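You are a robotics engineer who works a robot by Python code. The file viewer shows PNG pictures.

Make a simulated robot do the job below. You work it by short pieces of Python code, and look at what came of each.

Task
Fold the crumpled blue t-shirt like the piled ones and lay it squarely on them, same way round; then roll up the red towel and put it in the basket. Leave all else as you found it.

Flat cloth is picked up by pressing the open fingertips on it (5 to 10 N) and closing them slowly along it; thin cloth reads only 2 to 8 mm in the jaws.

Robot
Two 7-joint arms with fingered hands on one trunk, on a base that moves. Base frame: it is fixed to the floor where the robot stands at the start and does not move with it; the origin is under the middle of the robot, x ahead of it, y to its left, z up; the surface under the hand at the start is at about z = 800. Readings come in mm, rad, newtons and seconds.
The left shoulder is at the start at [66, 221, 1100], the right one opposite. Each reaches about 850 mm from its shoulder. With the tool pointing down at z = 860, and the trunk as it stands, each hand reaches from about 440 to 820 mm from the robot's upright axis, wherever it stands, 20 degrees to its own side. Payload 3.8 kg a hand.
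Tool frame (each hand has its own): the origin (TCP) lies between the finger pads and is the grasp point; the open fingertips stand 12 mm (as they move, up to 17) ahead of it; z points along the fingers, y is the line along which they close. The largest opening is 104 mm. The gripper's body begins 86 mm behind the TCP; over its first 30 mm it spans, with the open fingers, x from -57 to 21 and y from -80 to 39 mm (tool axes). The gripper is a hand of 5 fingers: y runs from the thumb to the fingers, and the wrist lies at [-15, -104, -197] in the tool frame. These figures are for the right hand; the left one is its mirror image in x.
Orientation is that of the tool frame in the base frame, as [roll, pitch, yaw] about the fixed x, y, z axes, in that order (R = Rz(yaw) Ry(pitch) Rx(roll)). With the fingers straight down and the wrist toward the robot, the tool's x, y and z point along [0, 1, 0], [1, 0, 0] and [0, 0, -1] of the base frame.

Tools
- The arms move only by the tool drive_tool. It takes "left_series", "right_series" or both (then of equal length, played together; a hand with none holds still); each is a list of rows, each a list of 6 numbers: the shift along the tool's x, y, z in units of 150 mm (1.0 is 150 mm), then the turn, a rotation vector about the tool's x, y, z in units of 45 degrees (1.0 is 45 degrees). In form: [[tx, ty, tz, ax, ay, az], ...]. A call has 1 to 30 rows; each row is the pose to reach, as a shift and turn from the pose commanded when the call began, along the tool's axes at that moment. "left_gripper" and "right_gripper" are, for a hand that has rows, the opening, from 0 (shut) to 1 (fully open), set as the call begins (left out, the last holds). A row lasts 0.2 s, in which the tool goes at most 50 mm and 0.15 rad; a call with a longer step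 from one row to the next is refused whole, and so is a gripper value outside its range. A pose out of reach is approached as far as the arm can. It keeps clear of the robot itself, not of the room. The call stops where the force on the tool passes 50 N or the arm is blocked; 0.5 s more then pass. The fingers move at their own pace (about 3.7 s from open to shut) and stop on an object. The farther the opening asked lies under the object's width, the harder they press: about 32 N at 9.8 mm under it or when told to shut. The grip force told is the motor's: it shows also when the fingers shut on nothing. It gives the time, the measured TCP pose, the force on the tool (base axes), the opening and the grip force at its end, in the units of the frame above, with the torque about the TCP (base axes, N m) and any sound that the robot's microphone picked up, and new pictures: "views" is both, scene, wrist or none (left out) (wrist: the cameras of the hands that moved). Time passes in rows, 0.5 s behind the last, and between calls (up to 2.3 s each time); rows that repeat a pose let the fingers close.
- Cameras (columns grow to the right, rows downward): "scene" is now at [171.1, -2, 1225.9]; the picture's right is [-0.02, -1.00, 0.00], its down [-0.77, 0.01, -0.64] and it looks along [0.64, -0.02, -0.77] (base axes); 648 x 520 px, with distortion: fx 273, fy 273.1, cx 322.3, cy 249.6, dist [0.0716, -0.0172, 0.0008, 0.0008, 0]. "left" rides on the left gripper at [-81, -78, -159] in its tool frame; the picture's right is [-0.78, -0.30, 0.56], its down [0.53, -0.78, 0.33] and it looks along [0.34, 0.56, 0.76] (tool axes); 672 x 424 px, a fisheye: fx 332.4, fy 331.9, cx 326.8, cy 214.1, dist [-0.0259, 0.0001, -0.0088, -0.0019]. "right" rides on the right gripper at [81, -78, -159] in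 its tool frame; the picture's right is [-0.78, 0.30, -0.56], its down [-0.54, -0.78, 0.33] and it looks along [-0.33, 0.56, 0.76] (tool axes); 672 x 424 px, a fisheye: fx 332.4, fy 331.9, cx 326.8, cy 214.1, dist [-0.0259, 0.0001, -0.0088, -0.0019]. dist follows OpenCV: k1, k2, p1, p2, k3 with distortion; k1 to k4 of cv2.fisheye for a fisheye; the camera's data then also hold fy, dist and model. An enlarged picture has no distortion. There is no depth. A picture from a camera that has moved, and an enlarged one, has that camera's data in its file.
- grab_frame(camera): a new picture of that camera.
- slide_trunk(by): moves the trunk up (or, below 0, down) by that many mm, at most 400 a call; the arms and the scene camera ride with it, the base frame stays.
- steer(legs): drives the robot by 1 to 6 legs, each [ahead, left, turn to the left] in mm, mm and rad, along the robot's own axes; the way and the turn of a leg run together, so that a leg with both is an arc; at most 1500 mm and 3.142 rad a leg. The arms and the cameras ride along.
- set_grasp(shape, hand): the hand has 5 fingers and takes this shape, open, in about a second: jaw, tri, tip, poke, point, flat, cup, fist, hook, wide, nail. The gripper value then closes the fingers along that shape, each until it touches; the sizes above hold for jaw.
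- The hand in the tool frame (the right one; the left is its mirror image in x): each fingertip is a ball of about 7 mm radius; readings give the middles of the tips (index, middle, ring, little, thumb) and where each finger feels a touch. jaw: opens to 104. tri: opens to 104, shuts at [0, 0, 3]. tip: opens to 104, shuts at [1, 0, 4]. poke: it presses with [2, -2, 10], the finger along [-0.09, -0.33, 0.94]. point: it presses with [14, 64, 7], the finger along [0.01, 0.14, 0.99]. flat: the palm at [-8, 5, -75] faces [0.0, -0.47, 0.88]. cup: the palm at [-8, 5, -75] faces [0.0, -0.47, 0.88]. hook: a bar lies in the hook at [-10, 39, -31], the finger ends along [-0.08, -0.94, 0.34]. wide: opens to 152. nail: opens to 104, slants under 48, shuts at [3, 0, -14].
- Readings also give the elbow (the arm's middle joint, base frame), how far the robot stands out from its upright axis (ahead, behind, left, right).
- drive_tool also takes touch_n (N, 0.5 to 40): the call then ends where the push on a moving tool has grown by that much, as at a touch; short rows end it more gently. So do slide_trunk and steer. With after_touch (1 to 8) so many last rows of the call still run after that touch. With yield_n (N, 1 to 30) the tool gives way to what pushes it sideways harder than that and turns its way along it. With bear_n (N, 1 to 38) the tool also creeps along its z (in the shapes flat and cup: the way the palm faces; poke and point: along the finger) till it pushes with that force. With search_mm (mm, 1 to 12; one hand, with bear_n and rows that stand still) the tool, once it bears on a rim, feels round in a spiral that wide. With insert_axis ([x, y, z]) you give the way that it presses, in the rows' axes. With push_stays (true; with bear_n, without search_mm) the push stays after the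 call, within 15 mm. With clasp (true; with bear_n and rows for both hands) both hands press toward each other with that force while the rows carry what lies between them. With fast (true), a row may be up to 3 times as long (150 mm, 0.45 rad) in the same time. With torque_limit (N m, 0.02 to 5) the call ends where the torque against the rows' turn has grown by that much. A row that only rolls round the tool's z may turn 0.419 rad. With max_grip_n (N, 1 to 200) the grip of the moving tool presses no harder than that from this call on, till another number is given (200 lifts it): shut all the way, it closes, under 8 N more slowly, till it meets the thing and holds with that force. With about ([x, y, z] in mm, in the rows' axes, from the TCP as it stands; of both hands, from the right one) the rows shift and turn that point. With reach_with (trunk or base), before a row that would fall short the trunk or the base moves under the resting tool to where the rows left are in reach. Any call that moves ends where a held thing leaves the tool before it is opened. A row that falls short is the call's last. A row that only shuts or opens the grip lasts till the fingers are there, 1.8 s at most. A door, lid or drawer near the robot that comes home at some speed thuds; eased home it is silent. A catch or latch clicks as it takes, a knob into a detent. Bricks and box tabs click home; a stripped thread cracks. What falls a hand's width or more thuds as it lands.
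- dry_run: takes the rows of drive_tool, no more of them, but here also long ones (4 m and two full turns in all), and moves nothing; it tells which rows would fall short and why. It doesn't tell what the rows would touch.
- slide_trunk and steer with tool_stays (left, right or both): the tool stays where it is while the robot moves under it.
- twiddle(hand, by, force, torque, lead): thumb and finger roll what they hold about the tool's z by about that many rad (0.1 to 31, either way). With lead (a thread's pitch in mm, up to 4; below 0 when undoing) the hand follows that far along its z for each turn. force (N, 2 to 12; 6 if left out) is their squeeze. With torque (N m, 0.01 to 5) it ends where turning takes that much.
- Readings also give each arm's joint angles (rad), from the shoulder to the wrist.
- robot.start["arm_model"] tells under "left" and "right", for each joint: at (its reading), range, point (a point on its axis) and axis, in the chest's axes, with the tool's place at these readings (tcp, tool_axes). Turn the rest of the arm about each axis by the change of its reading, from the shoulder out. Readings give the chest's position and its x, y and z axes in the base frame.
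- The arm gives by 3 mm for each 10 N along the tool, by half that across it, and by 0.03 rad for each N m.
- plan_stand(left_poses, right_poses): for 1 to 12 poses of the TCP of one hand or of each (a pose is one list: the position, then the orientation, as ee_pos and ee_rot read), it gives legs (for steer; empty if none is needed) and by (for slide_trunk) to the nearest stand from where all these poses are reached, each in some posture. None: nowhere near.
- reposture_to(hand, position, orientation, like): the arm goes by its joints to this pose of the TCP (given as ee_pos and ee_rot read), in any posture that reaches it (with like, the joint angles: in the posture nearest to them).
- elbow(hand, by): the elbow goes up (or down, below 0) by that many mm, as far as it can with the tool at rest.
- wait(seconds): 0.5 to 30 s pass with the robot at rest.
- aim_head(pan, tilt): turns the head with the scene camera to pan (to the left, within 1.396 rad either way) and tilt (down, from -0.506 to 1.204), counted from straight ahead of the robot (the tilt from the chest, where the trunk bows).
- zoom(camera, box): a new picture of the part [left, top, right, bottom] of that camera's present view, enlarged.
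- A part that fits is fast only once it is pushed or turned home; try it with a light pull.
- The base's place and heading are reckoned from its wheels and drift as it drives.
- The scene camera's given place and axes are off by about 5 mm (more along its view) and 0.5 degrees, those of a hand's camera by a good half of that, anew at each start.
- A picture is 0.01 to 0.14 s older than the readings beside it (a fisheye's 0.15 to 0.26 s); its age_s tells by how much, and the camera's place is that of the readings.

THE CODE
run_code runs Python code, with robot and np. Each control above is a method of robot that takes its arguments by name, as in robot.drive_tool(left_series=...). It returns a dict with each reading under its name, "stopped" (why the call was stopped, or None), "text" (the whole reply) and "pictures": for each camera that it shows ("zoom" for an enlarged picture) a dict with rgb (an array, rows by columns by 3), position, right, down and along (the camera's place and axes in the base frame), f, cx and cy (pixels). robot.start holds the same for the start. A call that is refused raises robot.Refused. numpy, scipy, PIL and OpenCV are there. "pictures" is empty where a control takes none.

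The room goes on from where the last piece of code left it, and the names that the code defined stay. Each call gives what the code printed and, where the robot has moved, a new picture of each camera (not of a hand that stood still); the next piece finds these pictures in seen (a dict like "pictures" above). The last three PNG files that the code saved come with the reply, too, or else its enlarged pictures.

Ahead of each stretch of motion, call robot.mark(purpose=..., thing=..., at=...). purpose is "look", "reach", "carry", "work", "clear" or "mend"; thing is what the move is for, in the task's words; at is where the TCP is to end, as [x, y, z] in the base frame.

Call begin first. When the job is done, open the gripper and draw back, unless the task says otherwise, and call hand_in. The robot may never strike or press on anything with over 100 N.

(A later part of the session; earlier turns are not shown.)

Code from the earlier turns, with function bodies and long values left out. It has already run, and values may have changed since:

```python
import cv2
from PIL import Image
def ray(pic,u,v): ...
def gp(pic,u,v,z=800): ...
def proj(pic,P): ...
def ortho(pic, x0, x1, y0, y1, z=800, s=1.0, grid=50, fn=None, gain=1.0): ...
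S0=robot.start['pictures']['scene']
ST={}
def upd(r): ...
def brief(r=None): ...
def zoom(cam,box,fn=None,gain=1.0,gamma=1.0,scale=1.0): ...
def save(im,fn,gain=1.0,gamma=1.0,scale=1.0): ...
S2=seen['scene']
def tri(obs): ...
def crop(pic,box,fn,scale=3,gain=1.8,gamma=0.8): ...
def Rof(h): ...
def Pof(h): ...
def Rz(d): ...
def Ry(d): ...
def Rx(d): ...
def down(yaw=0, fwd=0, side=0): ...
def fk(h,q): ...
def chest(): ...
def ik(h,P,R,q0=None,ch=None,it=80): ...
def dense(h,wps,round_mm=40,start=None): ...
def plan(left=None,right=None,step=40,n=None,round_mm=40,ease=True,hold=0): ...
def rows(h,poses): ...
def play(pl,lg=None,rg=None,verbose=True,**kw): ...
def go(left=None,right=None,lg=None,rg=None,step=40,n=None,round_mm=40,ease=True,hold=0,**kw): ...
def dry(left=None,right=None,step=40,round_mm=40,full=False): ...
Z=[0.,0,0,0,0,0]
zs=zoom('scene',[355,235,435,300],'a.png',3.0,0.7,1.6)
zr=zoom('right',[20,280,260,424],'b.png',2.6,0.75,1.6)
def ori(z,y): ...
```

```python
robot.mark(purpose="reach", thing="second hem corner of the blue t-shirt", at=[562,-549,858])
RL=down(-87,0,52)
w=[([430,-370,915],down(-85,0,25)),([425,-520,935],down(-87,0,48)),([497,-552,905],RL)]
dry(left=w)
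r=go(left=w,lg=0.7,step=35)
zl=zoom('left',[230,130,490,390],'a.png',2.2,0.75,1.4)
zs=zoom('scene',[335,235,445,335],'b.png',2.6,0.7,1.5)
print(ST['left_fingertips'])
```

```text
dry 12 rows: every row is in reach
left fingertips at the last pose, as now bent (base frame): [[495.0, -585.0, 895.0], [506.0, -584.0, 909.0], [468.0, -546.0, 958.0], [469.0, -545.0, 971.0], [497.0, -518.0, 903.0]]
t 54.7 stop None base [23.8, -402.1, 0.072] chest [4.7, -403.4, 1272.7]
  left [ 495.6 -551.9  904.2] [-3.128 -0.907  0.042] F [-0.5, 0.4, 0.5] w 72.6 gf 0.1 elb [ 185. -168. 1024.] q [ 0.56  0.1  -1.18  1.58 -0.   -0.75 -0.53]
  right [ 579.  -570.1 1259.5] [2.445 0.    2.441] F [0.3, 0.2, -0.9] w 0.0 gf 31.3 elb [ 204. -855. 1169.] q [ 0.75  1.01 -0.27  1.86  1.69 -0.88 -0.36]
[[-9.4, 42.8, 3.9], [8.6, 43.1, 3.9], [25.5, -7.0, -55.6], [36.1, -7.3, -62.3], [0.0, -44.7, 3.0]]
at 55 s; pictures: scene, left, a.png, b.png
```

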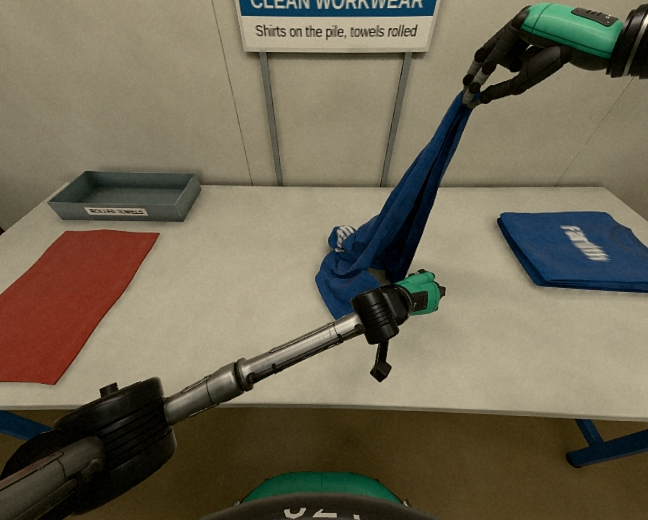

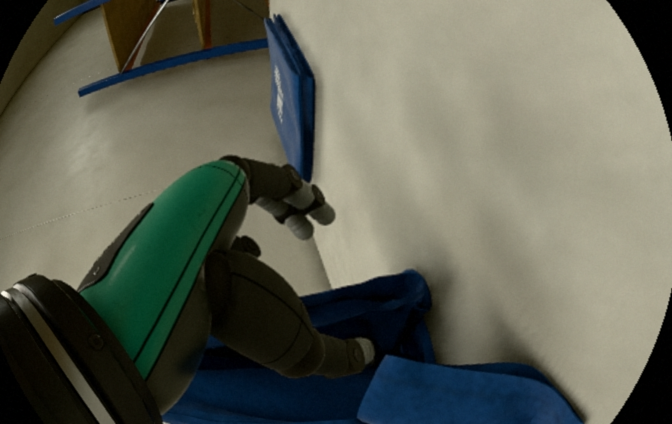

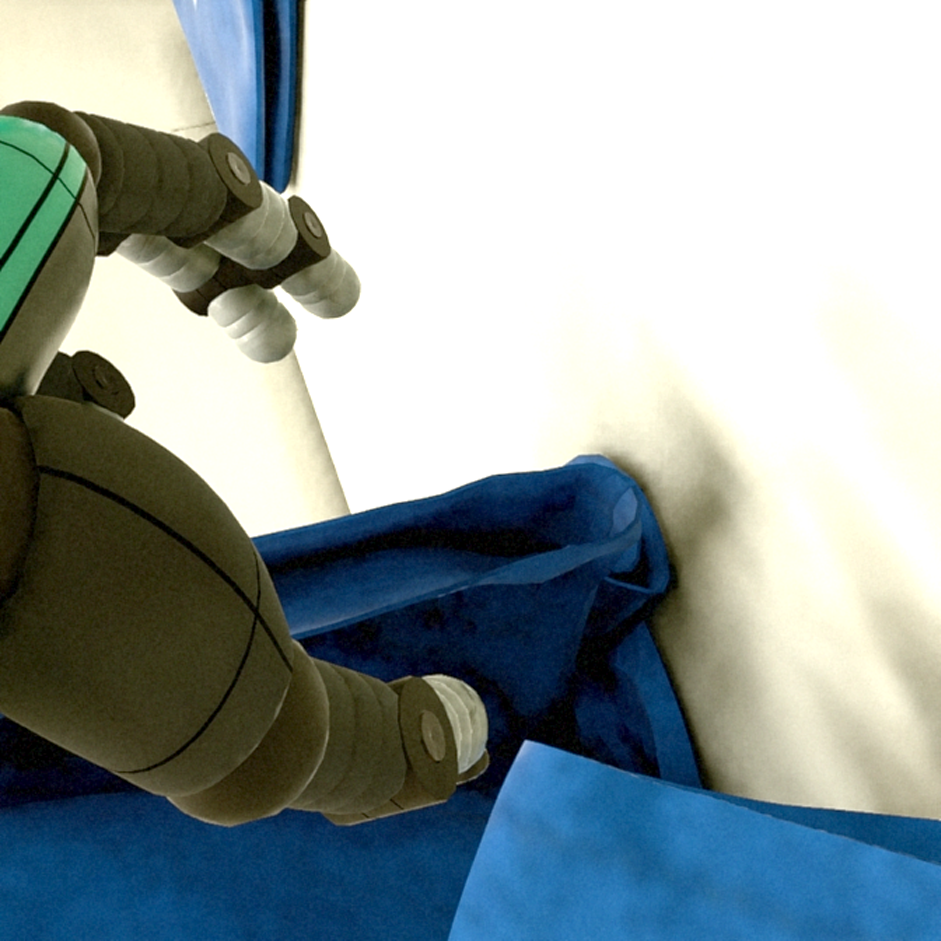

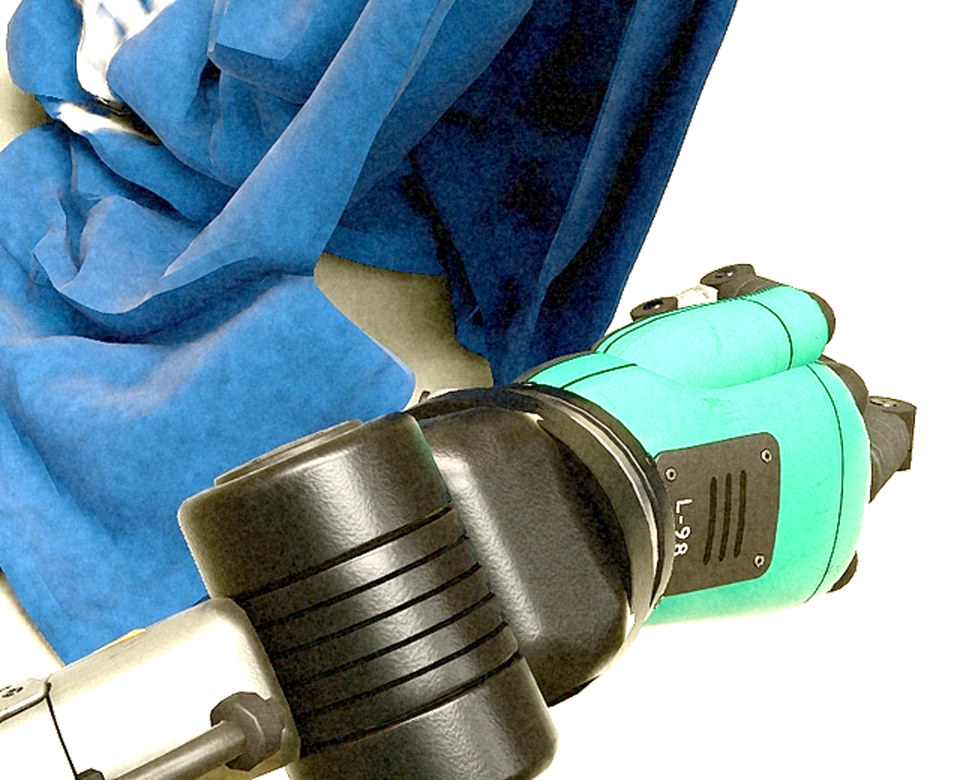

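```python
S=seen['scene']
print(tri([(zl,640/1.4,510/1.4),(zr,585/1.6,570/1.6)]))
print(tri([(zl,640/1.4,510/1.4),(S,395.1,290.8)]))
for x in (530,545,560,575):
    d=ray(zl,640/1.4,510/1.4); p=zl['position']+d*(x-zl['position'][0])/d[0]
    d=ray(zl,520/1.4,475/1.4); p2=zl['position']+d*(x-zl['position'][0])/d[0]
    d=ray(zl,540/1.4,580/1.4); p3=zl['position']+d*(x-zl['position'][0])/d[0]
    print(p.round(),p2.round(),p3.round())
# check the hand camera against the fingertips
pl=seen['left']
tips=(Rof('left')@np.array(ST['left_fingertips']).T).T+Pof('left')
print(proj(zl,tips)*1.4)
```

```text
(array([ 549.8, -543.3,  824.3]), array([1.4, 1.4]))
(array([ 576.7, -553. ,  812.1]), array([4.3, 4.3]))
[ 530. -537.  834.] [ 530. -553.  858.] [ 530. -529.  863.]
[ 545. -541.  827.] [ 545. -558.  852.] [ 545. -532.  858.]
[ 560. -545.  820.] [ 560. -562.  847.] [ 560. -535.  853.]
[ 575. -548.  813.] [ 575. -567.  841.] [ 575. -538.  848.]
[[325.89091808 282.64576775]
 [263.42003158 324.68313012]
 [ 31.38628999 522.47480749]
 [-49.00321152 549.04552712]
 [429.83683373 706.42085037]]
at 55 s; pictures: none, as the robot has not moved
```

```python
r=go(left=[([535,-548,868],RL),([570,-546,842],RL)],step=20,round_mm=10)
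zl=zoom('left',[230,130,490,390],'a.png',2.2,0.75,1.2)
r=robot.drive_tool(left_series=[Z]*3,left_gripper=0); brief(r); print(ST['left_fingertips'])
zl=zoom('left',[230,130,490,390],'b.png',2.2,0.75,1.2)
```

```text
t 56.5 stop None base [23.8, -402.1, 0.072] chest [4.6, -403.4, 1272.7]
  left [ 570.9 -546.4  842.2] [ 3.141 -0.908  0.053] F [-0.5, 0.5, 0.5] w 72.6 gf 0.1 elb [ 215. -201. 1046.] q [ 0.68 -0.02 -1.18  1.1   0.1  -0.43 -0.57]
  right [ 578.9 -570.  1259.5] [2.445 0.    2.441] F [0.2, 0.2, -0.4] w 0.0 gf 31.3 elb [ 204. -855. 1169.] q [ 0.75  1.01 -0.27  1.86  1.69 -0.88 -0.36]
t 61.0 stop None base [23.8, -402.1, 0.072] chest [4.6, -403.3, 1272.7]
  left [ 570.8 -546.3  842.4] [ 3.141 -0.908  0.053] F [-0.7, 0.8, 0.5] w 0.0 gf 32.2 elb [ 215. -201. 1046.] q [ 0.68 -0.02 -1.18  1.1   0.1  -0.43 -0.57]
  right [ 578.9 -569.9 1259.5] [2.445 0.    2.441] F [0.4, 0.2, -1.0] w 0.0 gf 31.9 elb [ 204. -855. 1169.] q [ 0.75  1.01 -0.27  1.86  1.69 -0.88 -0.36]
[[-8.9, 2.7, 3.4], [8.2, 1.4, 5.7], [25.6, -7.0, -64.4], [35.8, -7.4, -69.2], [1.6, -7.5, 2.8]]
at 61 s; pictures: scene, left, a.png, b.png
```

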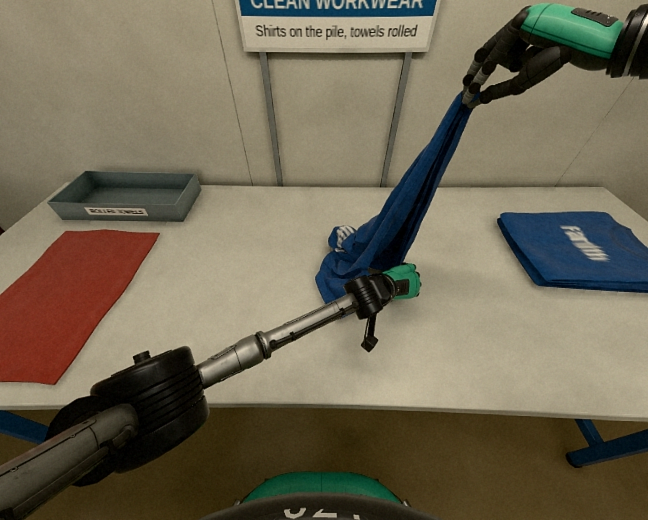

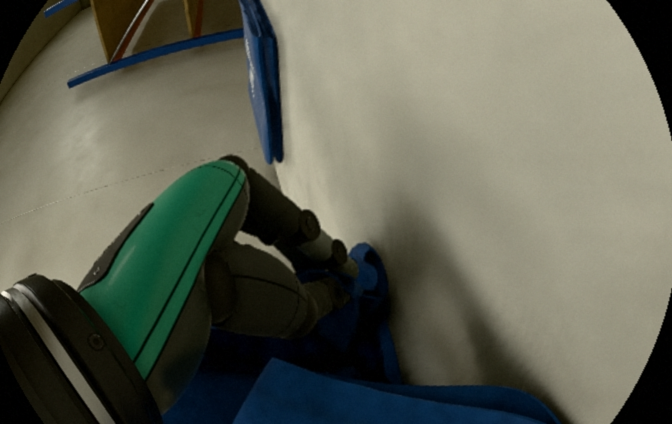

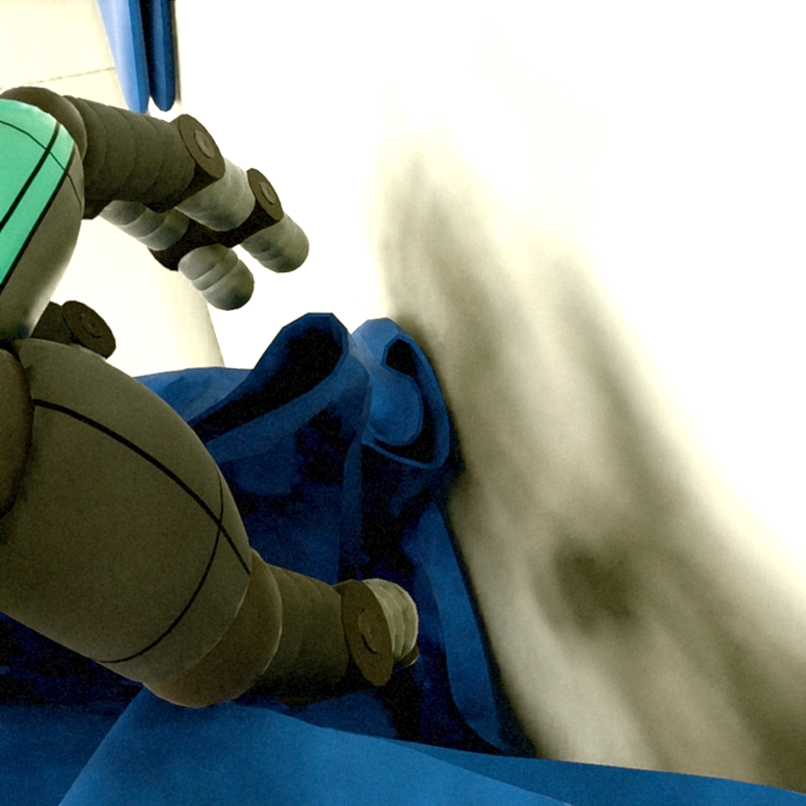

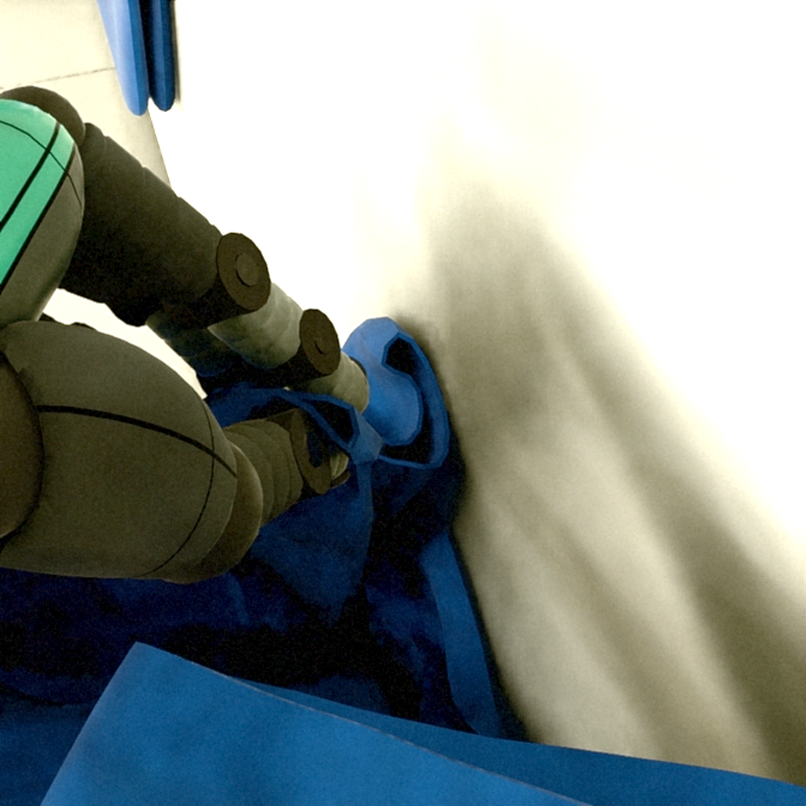

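```python
wl=[([480,-520,960],down(-85,10,30)),([410,-400,1280],down(-80,35,5)),([420,-295,1540],down(-76,55))]
wr=[([640,-570,1325],down(48,45)),([745,-530,1465],down(40,55)),([785,-480,1540],down(34,62))]
pl=plan(wl,wr,step=30)
print([round(np.linalg.norm(a[0]-b[0])) for a,b in zip(pl['left'],pl['right'])])
dry(wl,wr,step=30)
for h in pl:
    q=None
    for p,R in pl[h][::4]+[pl[h][-1]]:
        q,e1,e2,pts=ik(h,p,R,q); print(h,p.round(),q.round(2),round(e1),round(e2,2),pts[3].round(),pts[5].round())
```

```text
[414, 409, 403, 400, 399, 398, 395, 390, 386, 383, 381, 381, 381, 383, 386, 390, 396, 399, 400, 398, 396, 395, 395, 396, 397, 400, 404, 407, 409]
dry 29 rows: every row is in reach
left fingertips at the last pose, as now bent (base frame): [[413.0, -298.0, 1538.0], [429.0, -294.0, 1537.0], [431.0, -230.0, 1569.0], [441.0, -224.0, 1572.0], [421.0, -289.0, 1530.0]]
right fingertips at the last pose, as now bent (base frame): [[780.0, -474.0, 1538.0], [795.0, -483.0, 1542.0], [748.0, -535.0, 1569.0], [751.0, -548.0, 1569.0], [785.0, -484.0, 1530.0]]
left [ 564. -544.  851.] [ 0.69  0.01 -1.19  1.17  0.16 -0.47 -0.57] 0 0.0 [ 216. -191. 1046.] [ 416. -446.  987.]
left [ 499. -525.  936.] [ 0.72  0.23 -1.14  1.66  0.53 -0.79 -0.52] 0 0.0 [ 219. -126. 1055.] [ 390. -406. 1091.]
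left [ 463. -491. 1037.] [ 0.78  0.39 -0.98  1.94  0.86 -0.96 -0.46] 0 0.0 [ 223.  -79. 1077.] [ 382. -346. 1186.]
left [ 440. -452. 1141.] [ 0.84  0.49 -0.76  2.08  1.2  -1.06 -0.4 ] 0 0.0 [ 228.  -46. 1103.] [ 379. -283. 1274.]
left [ 417. -413. 1246.] [ 0.93  0.54 -0.54  2.11  1.51 -1.16 -0.3 ] 0 0.0 [ 236.  -28. 1130.] [ 375. -223. 1357.]
left [ 413. -371. 1352.] [ 1.07  0.54 -0.36  2.01  1.72 -1.22 -0.24] 0 0.0 [ 252.  -23. 1164.] [ 375. -166. 1434.]
left [ 417. -328. 1458.] [ 1.26  0.51 -0.25  1.82  1.84 -1.27 -0.2 ] 0 0.0 [ 271.  -26. 1211.] [ 378. -114. 1510.]
left [ 420. -295. 1540.] [ 1.44  0.48 -0.2   1.62  1.89 -1.3  -0.18] 0 0.0 [ 281.  -31. 1257.] [ 381.  -77. 1568.]
left [ 420. -295. 1540.] [ 1.44  0.48 -0.2   1.62  1.89 -1.3  -0.18] 0 0.0 [ 281.  -31. 1257.] [ 381.  -77. 1568.]
right [ 584. -570. 1264.] [ 0.78  1.   -0.28  1.84  1.68 -0.88 -0.36] 0 0.0 [ 209. -852. 1169.] [ 461. -738. 1347.]
right [ 627. -570. 1312.] [ 0.99  0.87 -0.36  1.64  1.64 -0.93 -0.39] 0 0.0 [ 250. -825. 1182.] [ 498. -738. 1381.]
right [ 665. -560. 1359.] [ 1.17  0.76 -0.42  1.48  1.57 -0.92 -0.38] 0 0.0 [ 284. -798. 1204.] [ 526. -726. 1415.]
right [ 700. -547. 1404.] [ 1.33  0.64 -0.47  1.3   1.5  -0.9  -0.38] 0 0.0 [ 310. -768. 1232.] [ 551. -709. 1449.]
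right [ 734. -534. 1450.] [ 1.49  0.52 -0.51  1.08  1.44 -0.85 -0.42] 0 0.0 [ 330. -735. 1267.] [ 576. -690. 1482.]
right [ 756. -516. 1486.] [ 1.6   0.42 -0.53  0.92  1.4  -0.78 -0.45] 0 0.0 [ 340. -706. 1297.] [ 591. -666. 1506.]
right [ 772. -496. 1516.] [ 1.7   0.32 -0.55  0.77  1.36 -0.71 -0.47] 0 0.0 [ 343. -678. 1324.] [ 600. -639. 1525.]
right [ 785. -480. 1540.] [ 1.8   0.22 -0.54  0.58  1.36 -0.64 -0.54] 0 0.0 [ 341. -651. 1352.] [ 608. -617. 1540.]
right [ 785. -480. 1540.] [ 1.8   0.22 -0.54  0.58  1.36 -0.64 -0.54] 0 0.0 [ 341. -651. 1352.] [ 608. -617. 1540.]
at 61 s; pictures: scene
```

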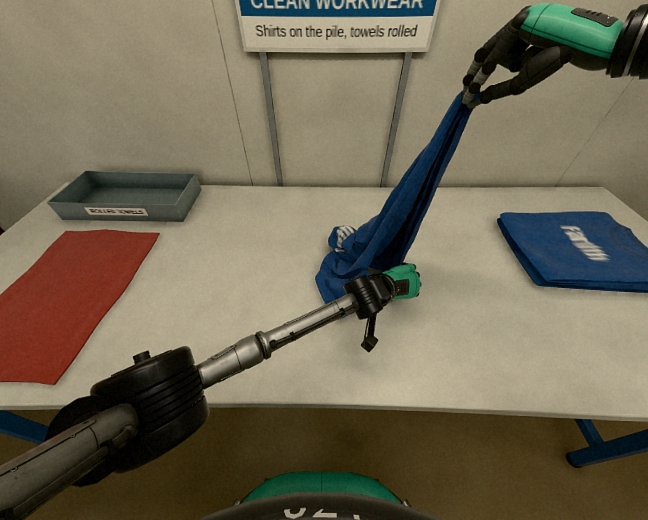

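```python
robot.mark(purpose="work", thing="blue t-shirt: hang it by both hem corners", at=[420,-295,1540])
r=play(pl)
print(ST['left_fingertips'],ST['right_fingertips'])
r=robot.aim_head(pan=-0.05,tilt=0.42); upd(r)
save(r['pictures']['scene']['rgb'],'a.png',1.6,0.75,1.8)
```

```text
t 67.3 stop None base [23.8, -402.1, 0.072] chest [4.7, -403.2, 1272.6]
  left [ 421.3 -291.1 1537.9] [2.178 0.    0.241] F [1.8, -0.7, -0.5] w 0.0 gf 32.2 elb [ 282.  -32. 1254.] q [ 1.43  0.48 -0.19  1.61  1.89 -1.31 -0.19]
  right [ 784.7 -480.4 1541. ] [2.058 0.003 2.167] F [-1.6, 0.8, -0.6] w 0.0 gf 32.3 elb [ 341. -649. 1351.] q [ 1.79  0.21 -0.5   0.58  1.33 -0.65 -0.55]
[[-8.2, 1.4, 4.0], [8.2, 1.4, 5.7], [25.6, -5.8, -64.4], [36.5, -6.1, -69.4], [1.1, -6.9, 2.3]] [[8.1, -3.0, 2.2], [-8.5, 3.9, 6.2], [-24.7, -4.2, -66.3], [-36.4, -6.0, -71.7], [-2.8, -10.8, 4.0]]
at 69 s; pictures: scene, right, left, a.png
```

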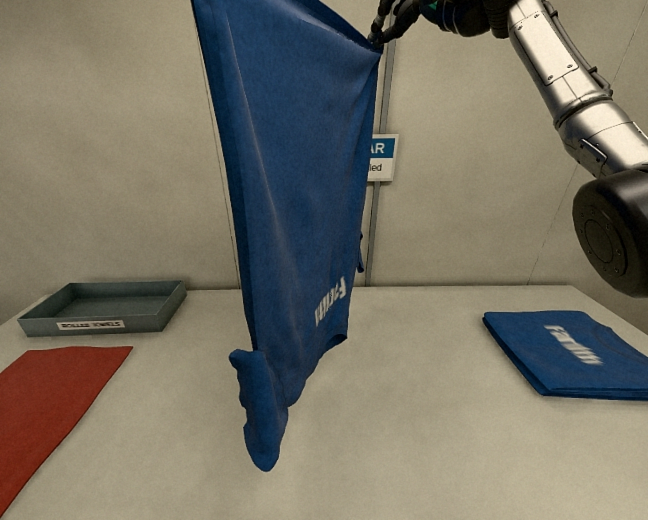

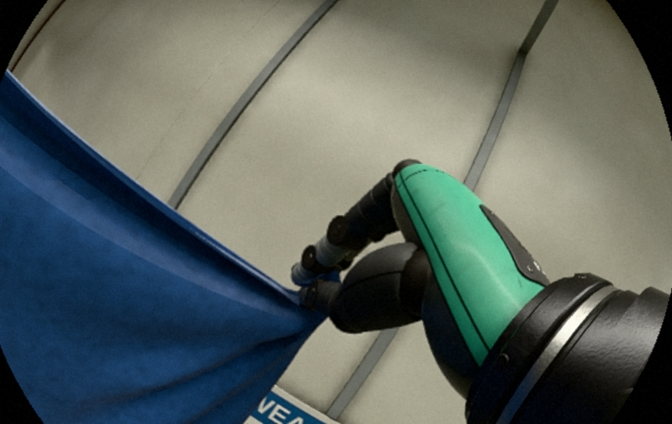

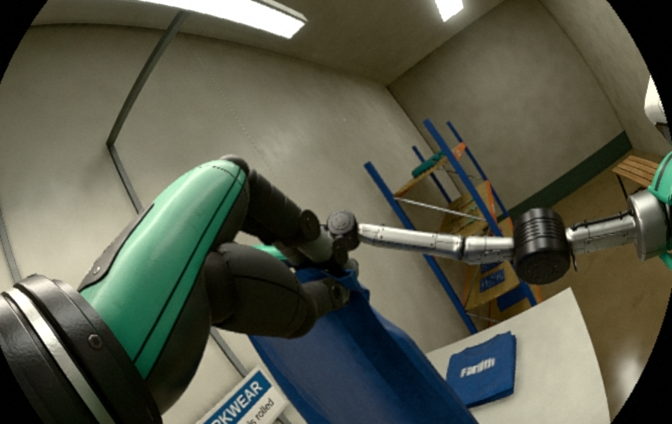

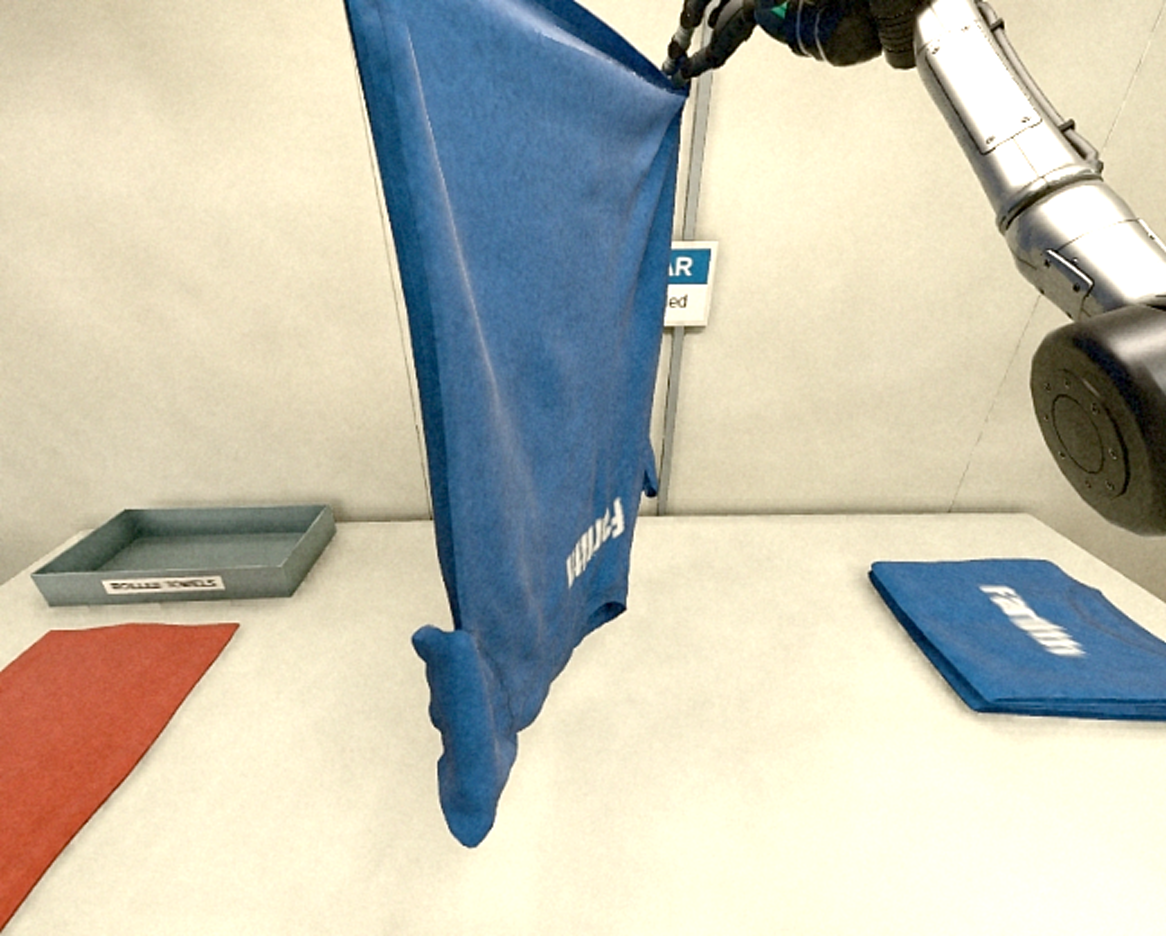

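```python
def planeview(pic,O,U,V,u0,u1,v0,v1,s=1.0,grid=50,fn=None,gain=1.8):
    O,U,V=[np.array(a,float) for a in(O,U,V)]
    H=int((v1-v0)*s); W=int((u1-u0)*s)
    vv,uu=np.meshgrid(v1-(np.arange(H)+.5)/s,u0+(np.arange(W)+.5)/s,indexing='ij')
    uv=proj(pic,O+uu.reshape(-1,1)*U+vv.reshape(-1,1)*V).astype(np.float32)
    im=cv2.remap(np.ascontiguousarray(pic['rgb']),uv[:,0].reshape(H,W),uv[:,1].reshape(H,W),cv2.INTER_CUBIC)
    im=np.clip(255*(im.astype(float)*gain/255)**0.8,0,255).astype(np.uint8)
    if grid:
        ov=im.copy()
        for v in range(int(np.ceil(v0/grid))*grid,int(v1)+1,grid):
            r_=int((v1-v)*s); cv2.line(ov,(0,r_),(W,r_),(255,120,0),1)
        for u in range(int(np.ceil(u0/grid))*grid,int(u1)+1,grid):
            c=int((u-u0)*s); cv2.line(ov,(c,0),(c,H),(255,120,0),1)
        im=cv2.addWeighted(ov,0.3,im,0.7,0)
        for v in range(int(np.ceil(v0/grid))*grid,int(v1)+1,grid):
            cv2.putText(im,str(v),(2,int((v1-v)*s)-2),cv2.FONT_HERSHEY_SIMPLEX,0.4,(255,0,255),1)
        for u in range(int(np.ceil(u0/grid))*grid,int(u1)+1,grid):
            cv2.putText(im,str(u),(int((u-u0)*s)+2,12),cv2.FONT_HERSHEY_SIMPLEX,0.35,(255,0,255),1)
    if fn: Image.fromarray(im).save(fn)
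    return im
L,Rr=Pof('left'),Pof('right'); U=(Rr-L); U[2]=0; U/=np.linalg.norm(U); O=(L+Rr)/2; O[2]=0
planeview(seen['scene'],O,U,[0,0,1],-450,450,780,1600,s=1.1,fn='a.png')
zs=zoom('scene',[290,220,400,400],'b.png',2.2,0.75,1.6)
```

```text
at 72 s; pictures: a.png, b.png
```

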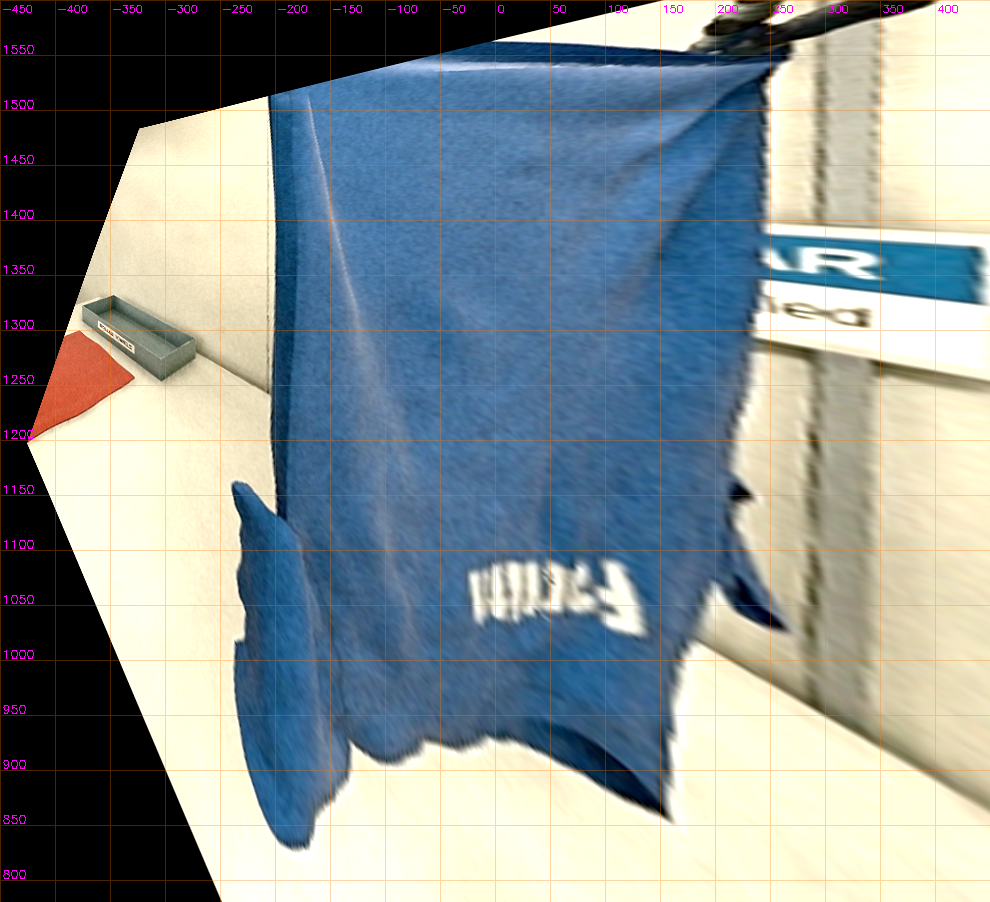

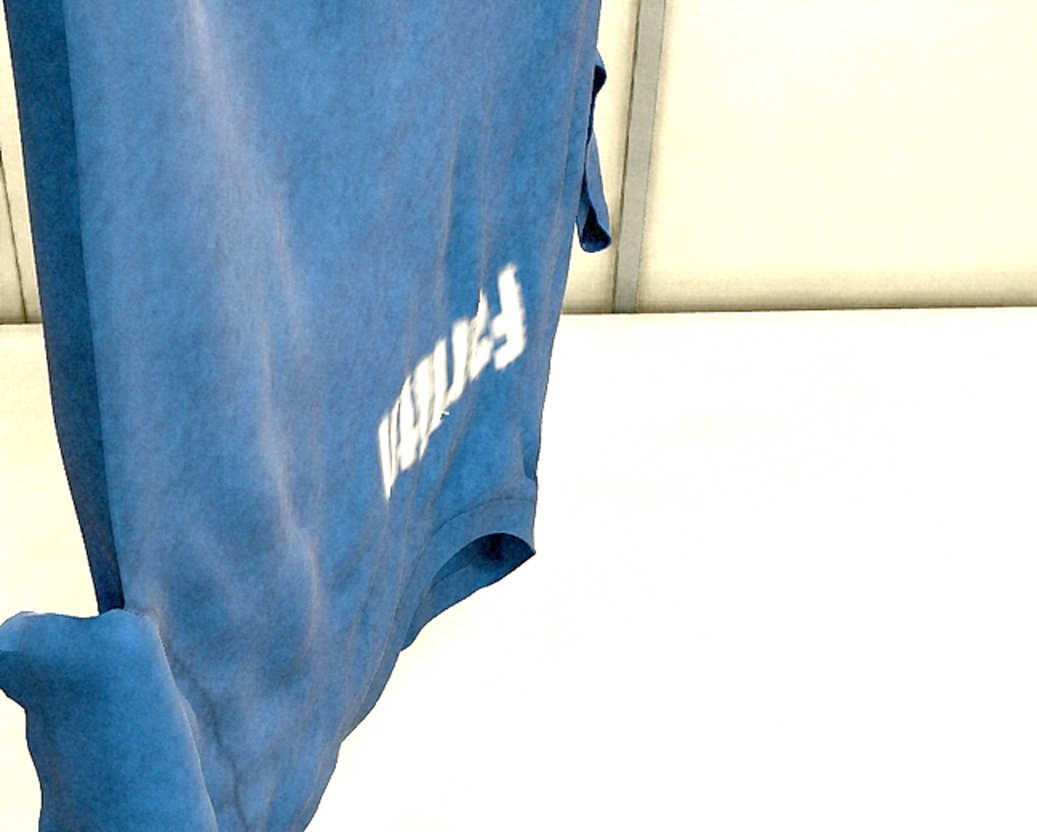

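```python
TA=0.055; TO=np.array([282.,-400.,0])
def T(a,b,z): return TO+Rz(np.degrees(TA))@np.array([a,b,z],float)
def Tinv(p): return Rz(-np.degrees(TA))@(np.array(p,float)-TO)
def dT(yaw=0,fwd=0,side=0): return down(yaw+np.degrees(TA),fwd,side)
def chest_at(a,b,hd,z=1272):
    xo=np.interp(z,[1107.9,1271.8],[27.9,-18.5]); pt=np.interp(z,[1107.9,1271.8],[0.196,0.036])
    Rb=Rz(hd+np.degrees(TA)); return T(a,b,z)+Rb@np.array([xo,0,0]), Rb@Ry(np.degrees(pt))
def chk(h,poses,ch,q=None):
    for p,R in poses:
        q,e1,e2,pts=ik(h,p,R,q,ch,it=150); print(' ',h[0],Tinv(p).round(),q.round(2),'err',round(e1),round(e2,2),'elb',Tinv(pts[3]).round(),'wr',Tinv(pts[5]).round())
    return q
print(Tinv([23.8,-402.1,0]),Tinv(Pof('left')),Tinv(Pof('right')))
for hd,a0 in((28,-170),(18,-150)):
    print(hd,a0)
    ch=chest_at(a0,0,hd)
    chk('left',[(T(130,300,1540),dT(-55,55)),(T(130,80,1260),dT(-60,45)),(T(130,-50,1000),dT(-70,35)),(T(130,-120,820),dT(-70,30))],ch)
    chk('right',[(T(540,300,1540),dT(60,62)),(T(540,80,1260),dT(50,55)),(T(540,-50,1000),dT(35,45)),(T(540,-120,820),dT(30,40))],ch)
```

```text
[-257.92501271   12.09701686    0.        ] [ 145.07034538  100.97784357 1537.6       ] [ 497.71978456 -107.92398276 1540.8       ]
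28 -170
  l [ 130.  300. 1540.] [ 1.45  0.51 -0.13  1.51  1.98 -1.42 -0.26] err 0 0.0 elb [ -92.  449. 1259.] wr [  15.  490. 1568.]
  l [ 130.   80. 1260.] [ 0.72  0.46 -0.47  2.32  1.55 -1.06 -0.23] err 0 0.0 elb [-143.  397. 1079.] wr [  36.  272. 1326.]
  l [ 130.  -50. 1000.] [ 0.41  0.33 -0.99  2.04  1.25 -0.87 -0.72] err 0 0.0 elb [-184.  323. 1012.] wr [  76.  142. 1102.]
  l [ 130. -120.  820.] [ 0.3   0.13 -1.18  1.51  1.27 -0.63 -1.11] err 0 0.0 elb [-183.  255.  991.] wr [ 79.  63. 939.]
  r [ 540.  300. 1540.] [ 1.96  0.01 -0.43  0.19  1.44 -0.57 -0.81] err 3 0.01 elb [ 181.  -52. 1397.] wr [ 438.   98. 1538.]
  r [ 540.   80. 1260.] [ 0.77  0.82 -0.32  1.65  1.13 -0.5  -0.12] err 0 0.0 elb [ 190. -293. 1136.] wr [ 409.  -99. 1287.]
  r [ 540.  -50. 1000.] [ 0.11  0.84 -0.12  1.63  0.83 -0.17  0.01] err 0 0.0 elb [  93. -355. 1077.] wr [ 374. -185. 1066.]
  r [ 540. -120.  820.] [ 0.25  0.87 -0.59  1.12  0.86  0.29  0.13] err 0 0.0 elb [ 111. -342. 1080.] wr [ 368. -236.  904.]
18 -150
  l [ 130.  300. 1540.] [ 1.36  0.72  0.03  1.69  2.   -1.44 -0.12] err 0 0.0 elb [ -49.  468. 1245.] wr [  15.  490. 1568.]
  l [ 130.   80. 1260.] [ 0.53  0.59 -0.22  2.51  1.53 -1.08 -0.12] err 2 0.0 elb [-112.  411. 1068.] wr [  39.  273. 1326.]
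  l [ 130.  -50. 1000.] [ 0.21  0.45 -0.84  2.22  1.12 -0.85 -0.64] err 0 0.0 elb [-169.  339. 1006.] wr [  76.  142. 1102.]
  l [ 130. -120.  820.] [ 0.16  0.25 -1.06  1.68  1.12 -0.58 -1.  ] err 0 0.0 elb [-166.  278.  985.] wr [ 79.  63. 939.]
  r [ 540.  300. 1540.] [ 1.89 -0.13 -0.63  0.32  1.59 -0.5  -0.71] err 30 0.0 elb [ 177.  -68. 1374.] wr [ 420.  101. 1520.]
  r [ 540.   80. 1260.] [ 1.13  0.8  -0.85  1.56  1.15 -0.31  0.07] err 0 0.0 elb [ 192. -325. 1187.] wr [ 409.  -99. 1288.]
  r [ 540.  -50. 1000.] [ 0.43  0.83 -0.53  1.57  0.54 -0.14  0.36] err 0 0.0 elb [ 100. -367. 1088.] wr [ 374. -185. 1066.]
  r [ 540. -120.  820.] [ 0.42  0.7  -0.69  1.05  0.48  0.23  0.38] err 0 0.0 elb [  97. -335. 1062.] wr [ 368. -236.  904.]
at 72 s; pictures: none, as the robot has not moved
```

```python
def drive(a,b,hd,**kw):
    x,y,h=ST['robot x, y, heading']; D=T(a,b,0)-np.array([x,y,0]); th=np.radians(hd)+TA-h
    l=Rz(-np.degrees(h+th/2))@D*((th/2)/np.sin(th/2) if abs(th)>1e-4 else 1)
    r=robot.steer(legs=[[float(l[0]),float(l[1]),float(th)]],**kw); upd(r); tb(r); return r
def tb(r=None):
    if r is not None: upd(r)
    x,y,h=ST['robot x, y, heading']
    print('t',ST['time'],'stop',ST['stopped'],'| base T',Tinv([x,y,0])[:2].round(),round(np.degrees(h-TA),1),'chest z',ST['chest position'][2])
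    for hh in('left','right'):
        R=Rz(-np.degrees(TA))@Rof(hh)
        print(' ',hh,'T',Tinv(Pof(hh)).round(1),'z',R[:,2].round(2),'y',R[:,1].round(2),'F',ST[hh+'_contact_force'],'w',ST[hh+'_grip_width'],'gf',ST[hh+'_gripper_force'],'elb',Tinv(ST[hh+'_elbow']).round(),'q',np.round(ST[hh+'_joint angles'],2))
    if r is not None:
        for l in r['text'].split('\n'):
            k=l.split(':')[0]
            if (k not in ST and not k.startswith('stopped') and 'joints allow' not in k) or '_touch' in k or 'sound' in k: print('   |',l)
brief=tb
robot.mark(purpose="carry", thing="blue t-shirt: to lay it out face down", at=[float(v) for v in T(130,472,1540)])
r=drive(-175,195,31)
r=robot.aim_head(pan=-0.3,tilt=0.6); upd(r)
```

```text
t 79.2 stop stopped in leg 1: the robot was blocked (the scanner: something stands in the base's way); the commanded pose is now the measured one | base T [-195.  122.] 20.6 chest z 1272.9
  left T [ 153.7  337.4 1538. ] z [ 0.41 -0.71 -0.57] y [ 0.29 -0.49  0.82] F [1.9, 0.0, -0.5] w 0.0 gf 32.0 elb [ -53.  547. 1254.] q [ 1.43  0.48 -0.18  1.61  1.89 -1.31 -0.19]
  right T [ 555.7  258.4 1541.2] z [ 0.57  0.68 -0.47] y [0.3  0.36 0.88] F [-1.8, 0.4, -0.6] w 0.0 gf 32.1 elb [ 178.  -29. 1349.] q [ 1.79  0.22 -0.51  0.6   1.31 -0.64 -0.52]
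at 81 s; pictures: scene, right, left
```

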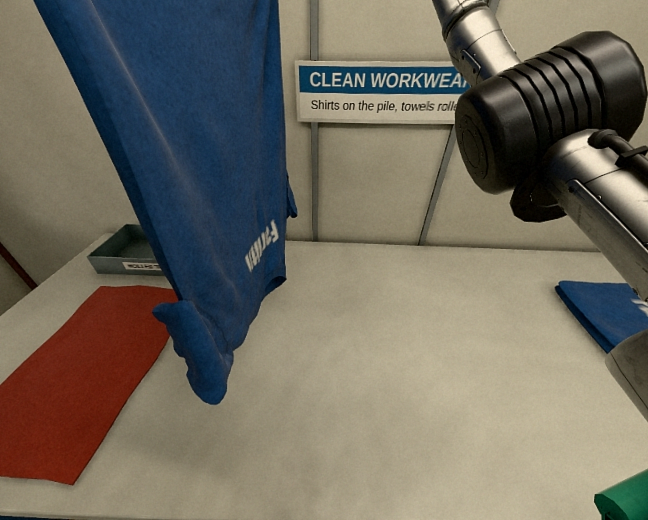

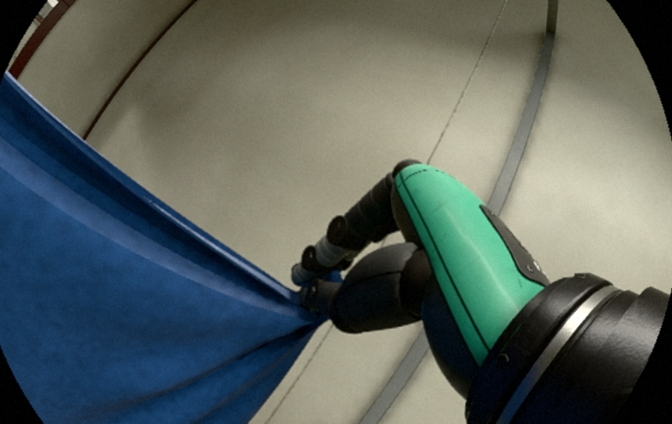

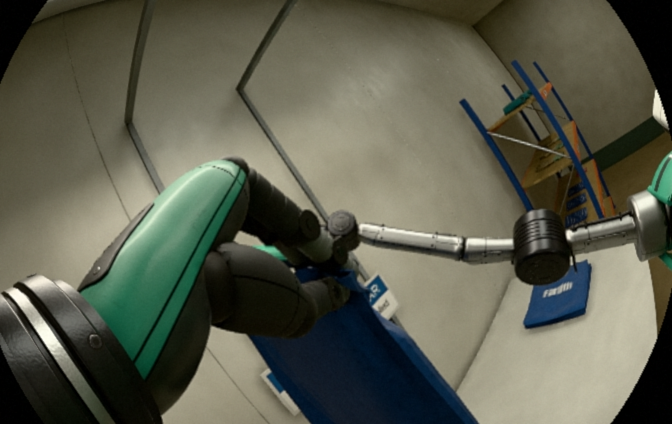

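```python
for n,p in dict(lfoot=(88,452),lfoot2=(0,420),lleg=(70,432),rfoot=(575,462),rfoot2=(648,442),basef=(325,471),basel=(243,500),baser=(403,500)).items():
    print(n,[Tinv(gp(S2,*p,z)).round() for z in (20,80,250)])
for n,p in dict(lfoot=(162,442),lfoot2=(20,422),basef=(320,453),basel=(222,495),baser=(418,490)).items():
    print(n,[Tinv(gp(S0,*p,z)).round() for z in (20,80,250)])
print(ST['stands out'])
save(S2['rgb'][380:520],'a.png',2.2,0.7,2)
save(S0['rgb'][380:520],'b.png',2.2,0.7,2)
```

```text
lfoot [array([ 75., 952.,  20.]), array([ 65., 912.,  80.]), array([ 37., 797., 250.])]
lfoot2 [array([ 189., 1387.,   20.]), array([ 174., 1328.,   80.]), array([ 131., 1159.,  250.])]
lleg [array([ 143., 1068.,   20.]), array([ 130., 1022.,   80.]), array([ 93., 893., 250.])]
rfoot [array([  74., -966.,   20.]), array([  64., -923.,   80.]), array([  36., -803.,  250.])]
rfoot2 [array([  151., -1295.,    20.]), array([  137., -1238.,    80.]), array([  100., -1078.,   250.])]
basef [array([14.,  6., 20.]), array([ 7.,  7., 80.]), array([-14.,   8., 250.])]
basel [array([-68., 305.,  20.]), array([-72., 293.,  80.]), array([-83., 257., 250.])]
baser [array([ -59., -279.,   20.]), array([ -63., -266.,   80.]), array([ -75., -230.,  250.])]
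lfoot [array([ 81., 951.,  20.]), array([ 72., 923.,  80.]), array([ 48., 846., 250.])]
lfoot2 [array([ 194., 1468.,   20.]), array([ 180., 1415.,   80.]), array([ 140., 1265.,  250.])]
basef [array([ -0., 399.,  20.]), array([ -5., 400.,  80.]), array([-17., 400., 250.])]
basel [array([-77., 719.,  20.]), array([-77., 703.,  80.]), array([-79., 659., 250.])]
baser [array([-114.,   90.,   20.]), array([-113.,  106.,   80.]), array([-109.,  150.,  250.])]
[770.0, 390.0, 420.0, 350.0]
at 81 s; pictures: a.png, b.png
```

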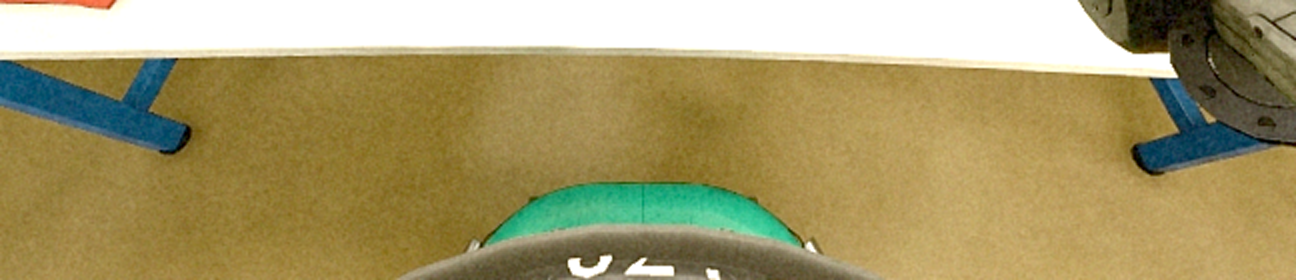

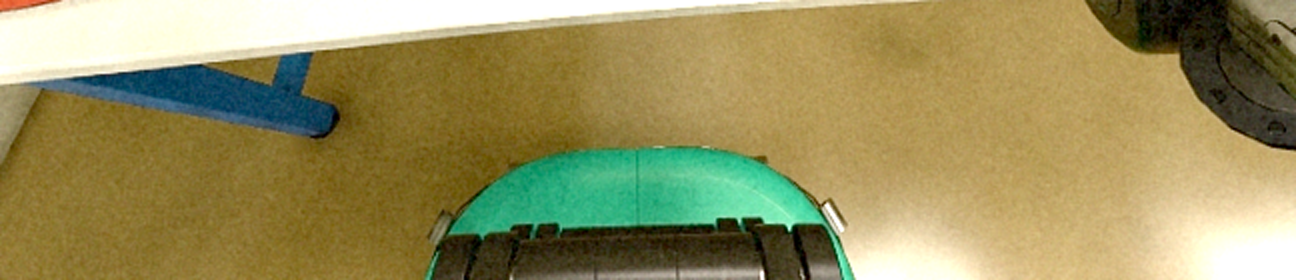

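```python
robot.mark(purpose="work", thing="blue t-shirt: lay it out face down", at=[float(v) for v in T(97,130,1250)])
wl=[(T(105,365,1500),dT(-60,52)),(T(97,270,1395),dT(-60,50)),(T(97,130,1255),dT(-62,45))]
wr=[(T(510,350,1500),dT(58,62)),(T(503,270,1395),dT(55,58)),(T(503,130,1255),dT(50,55))]
pl=plan(wl,wr,step=25)
print([round(np.linalg.norm(a[0]-b[0])) for a,b in zip(pl['left'],pl['right'])])
r=dry(wl,wr,step=25)
if 'every row is in reach' in r['text']:
    r=play(pl)
    r=robot.aim_head(pan=0.0,tilt=0.75); upd(r)
    save(r['pictures']['scene']['rgb'],'a.png',1.6,0.75,1.6)
```

```text
[409, 408, 406, 406, 405, 405, 405, 406, 406, 406, 406, 406, 406, 406, 406, 406, 406, 406, 406, 406, 406]
dry 21 rows: every row is in reach
left fingertips at the last pose, as now bent (base frame): [[365.0, -272.0, 1253.0], [381.0, -265.0, 1253.0], [367.0, -209.0, 1297.0], [375.0, -199.0, 1300.0], [370.0, -261.0, 1248.0]]
right fingertips at the last pose, as now bent (base frame): [[771.0, -238.0, 1252.0], [788.0, -242.0, 1255.0], [763.0, -303.0, 1290.0], [770.0, -314.0, 1291.0], [778.0, -247.0, 1244.0]]
t 85.6 stop None | base T [-195.  122.] 20.6 chest z 1272.8
  left T [  96.9  129.8 1254.4] z [ 0.33 -0.62 -0.71] y [ 0.33 -0.62  0.71] F [1.0, 0.4, -0.4] w 0.0 gf 31.8 elb [-119.  513. 1083.] q [ 0.73  0.48 -0.58  2.45  1.29 -0.97  0.01]
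  right T [ 503.2  129.8 1255.9] z [ 0.53  0.63 -0.57] y [0.37 0.44 0.82] F [-0.5, 0.2, -0.1] w 0.0 gf 32.0 elb [ 126. -212. 1138.] q [ 0.8   0.8  -0.35  1.61  1.41 -0.51 -0.38]
at 87 s; pictures: scene, right, left, a.png
```

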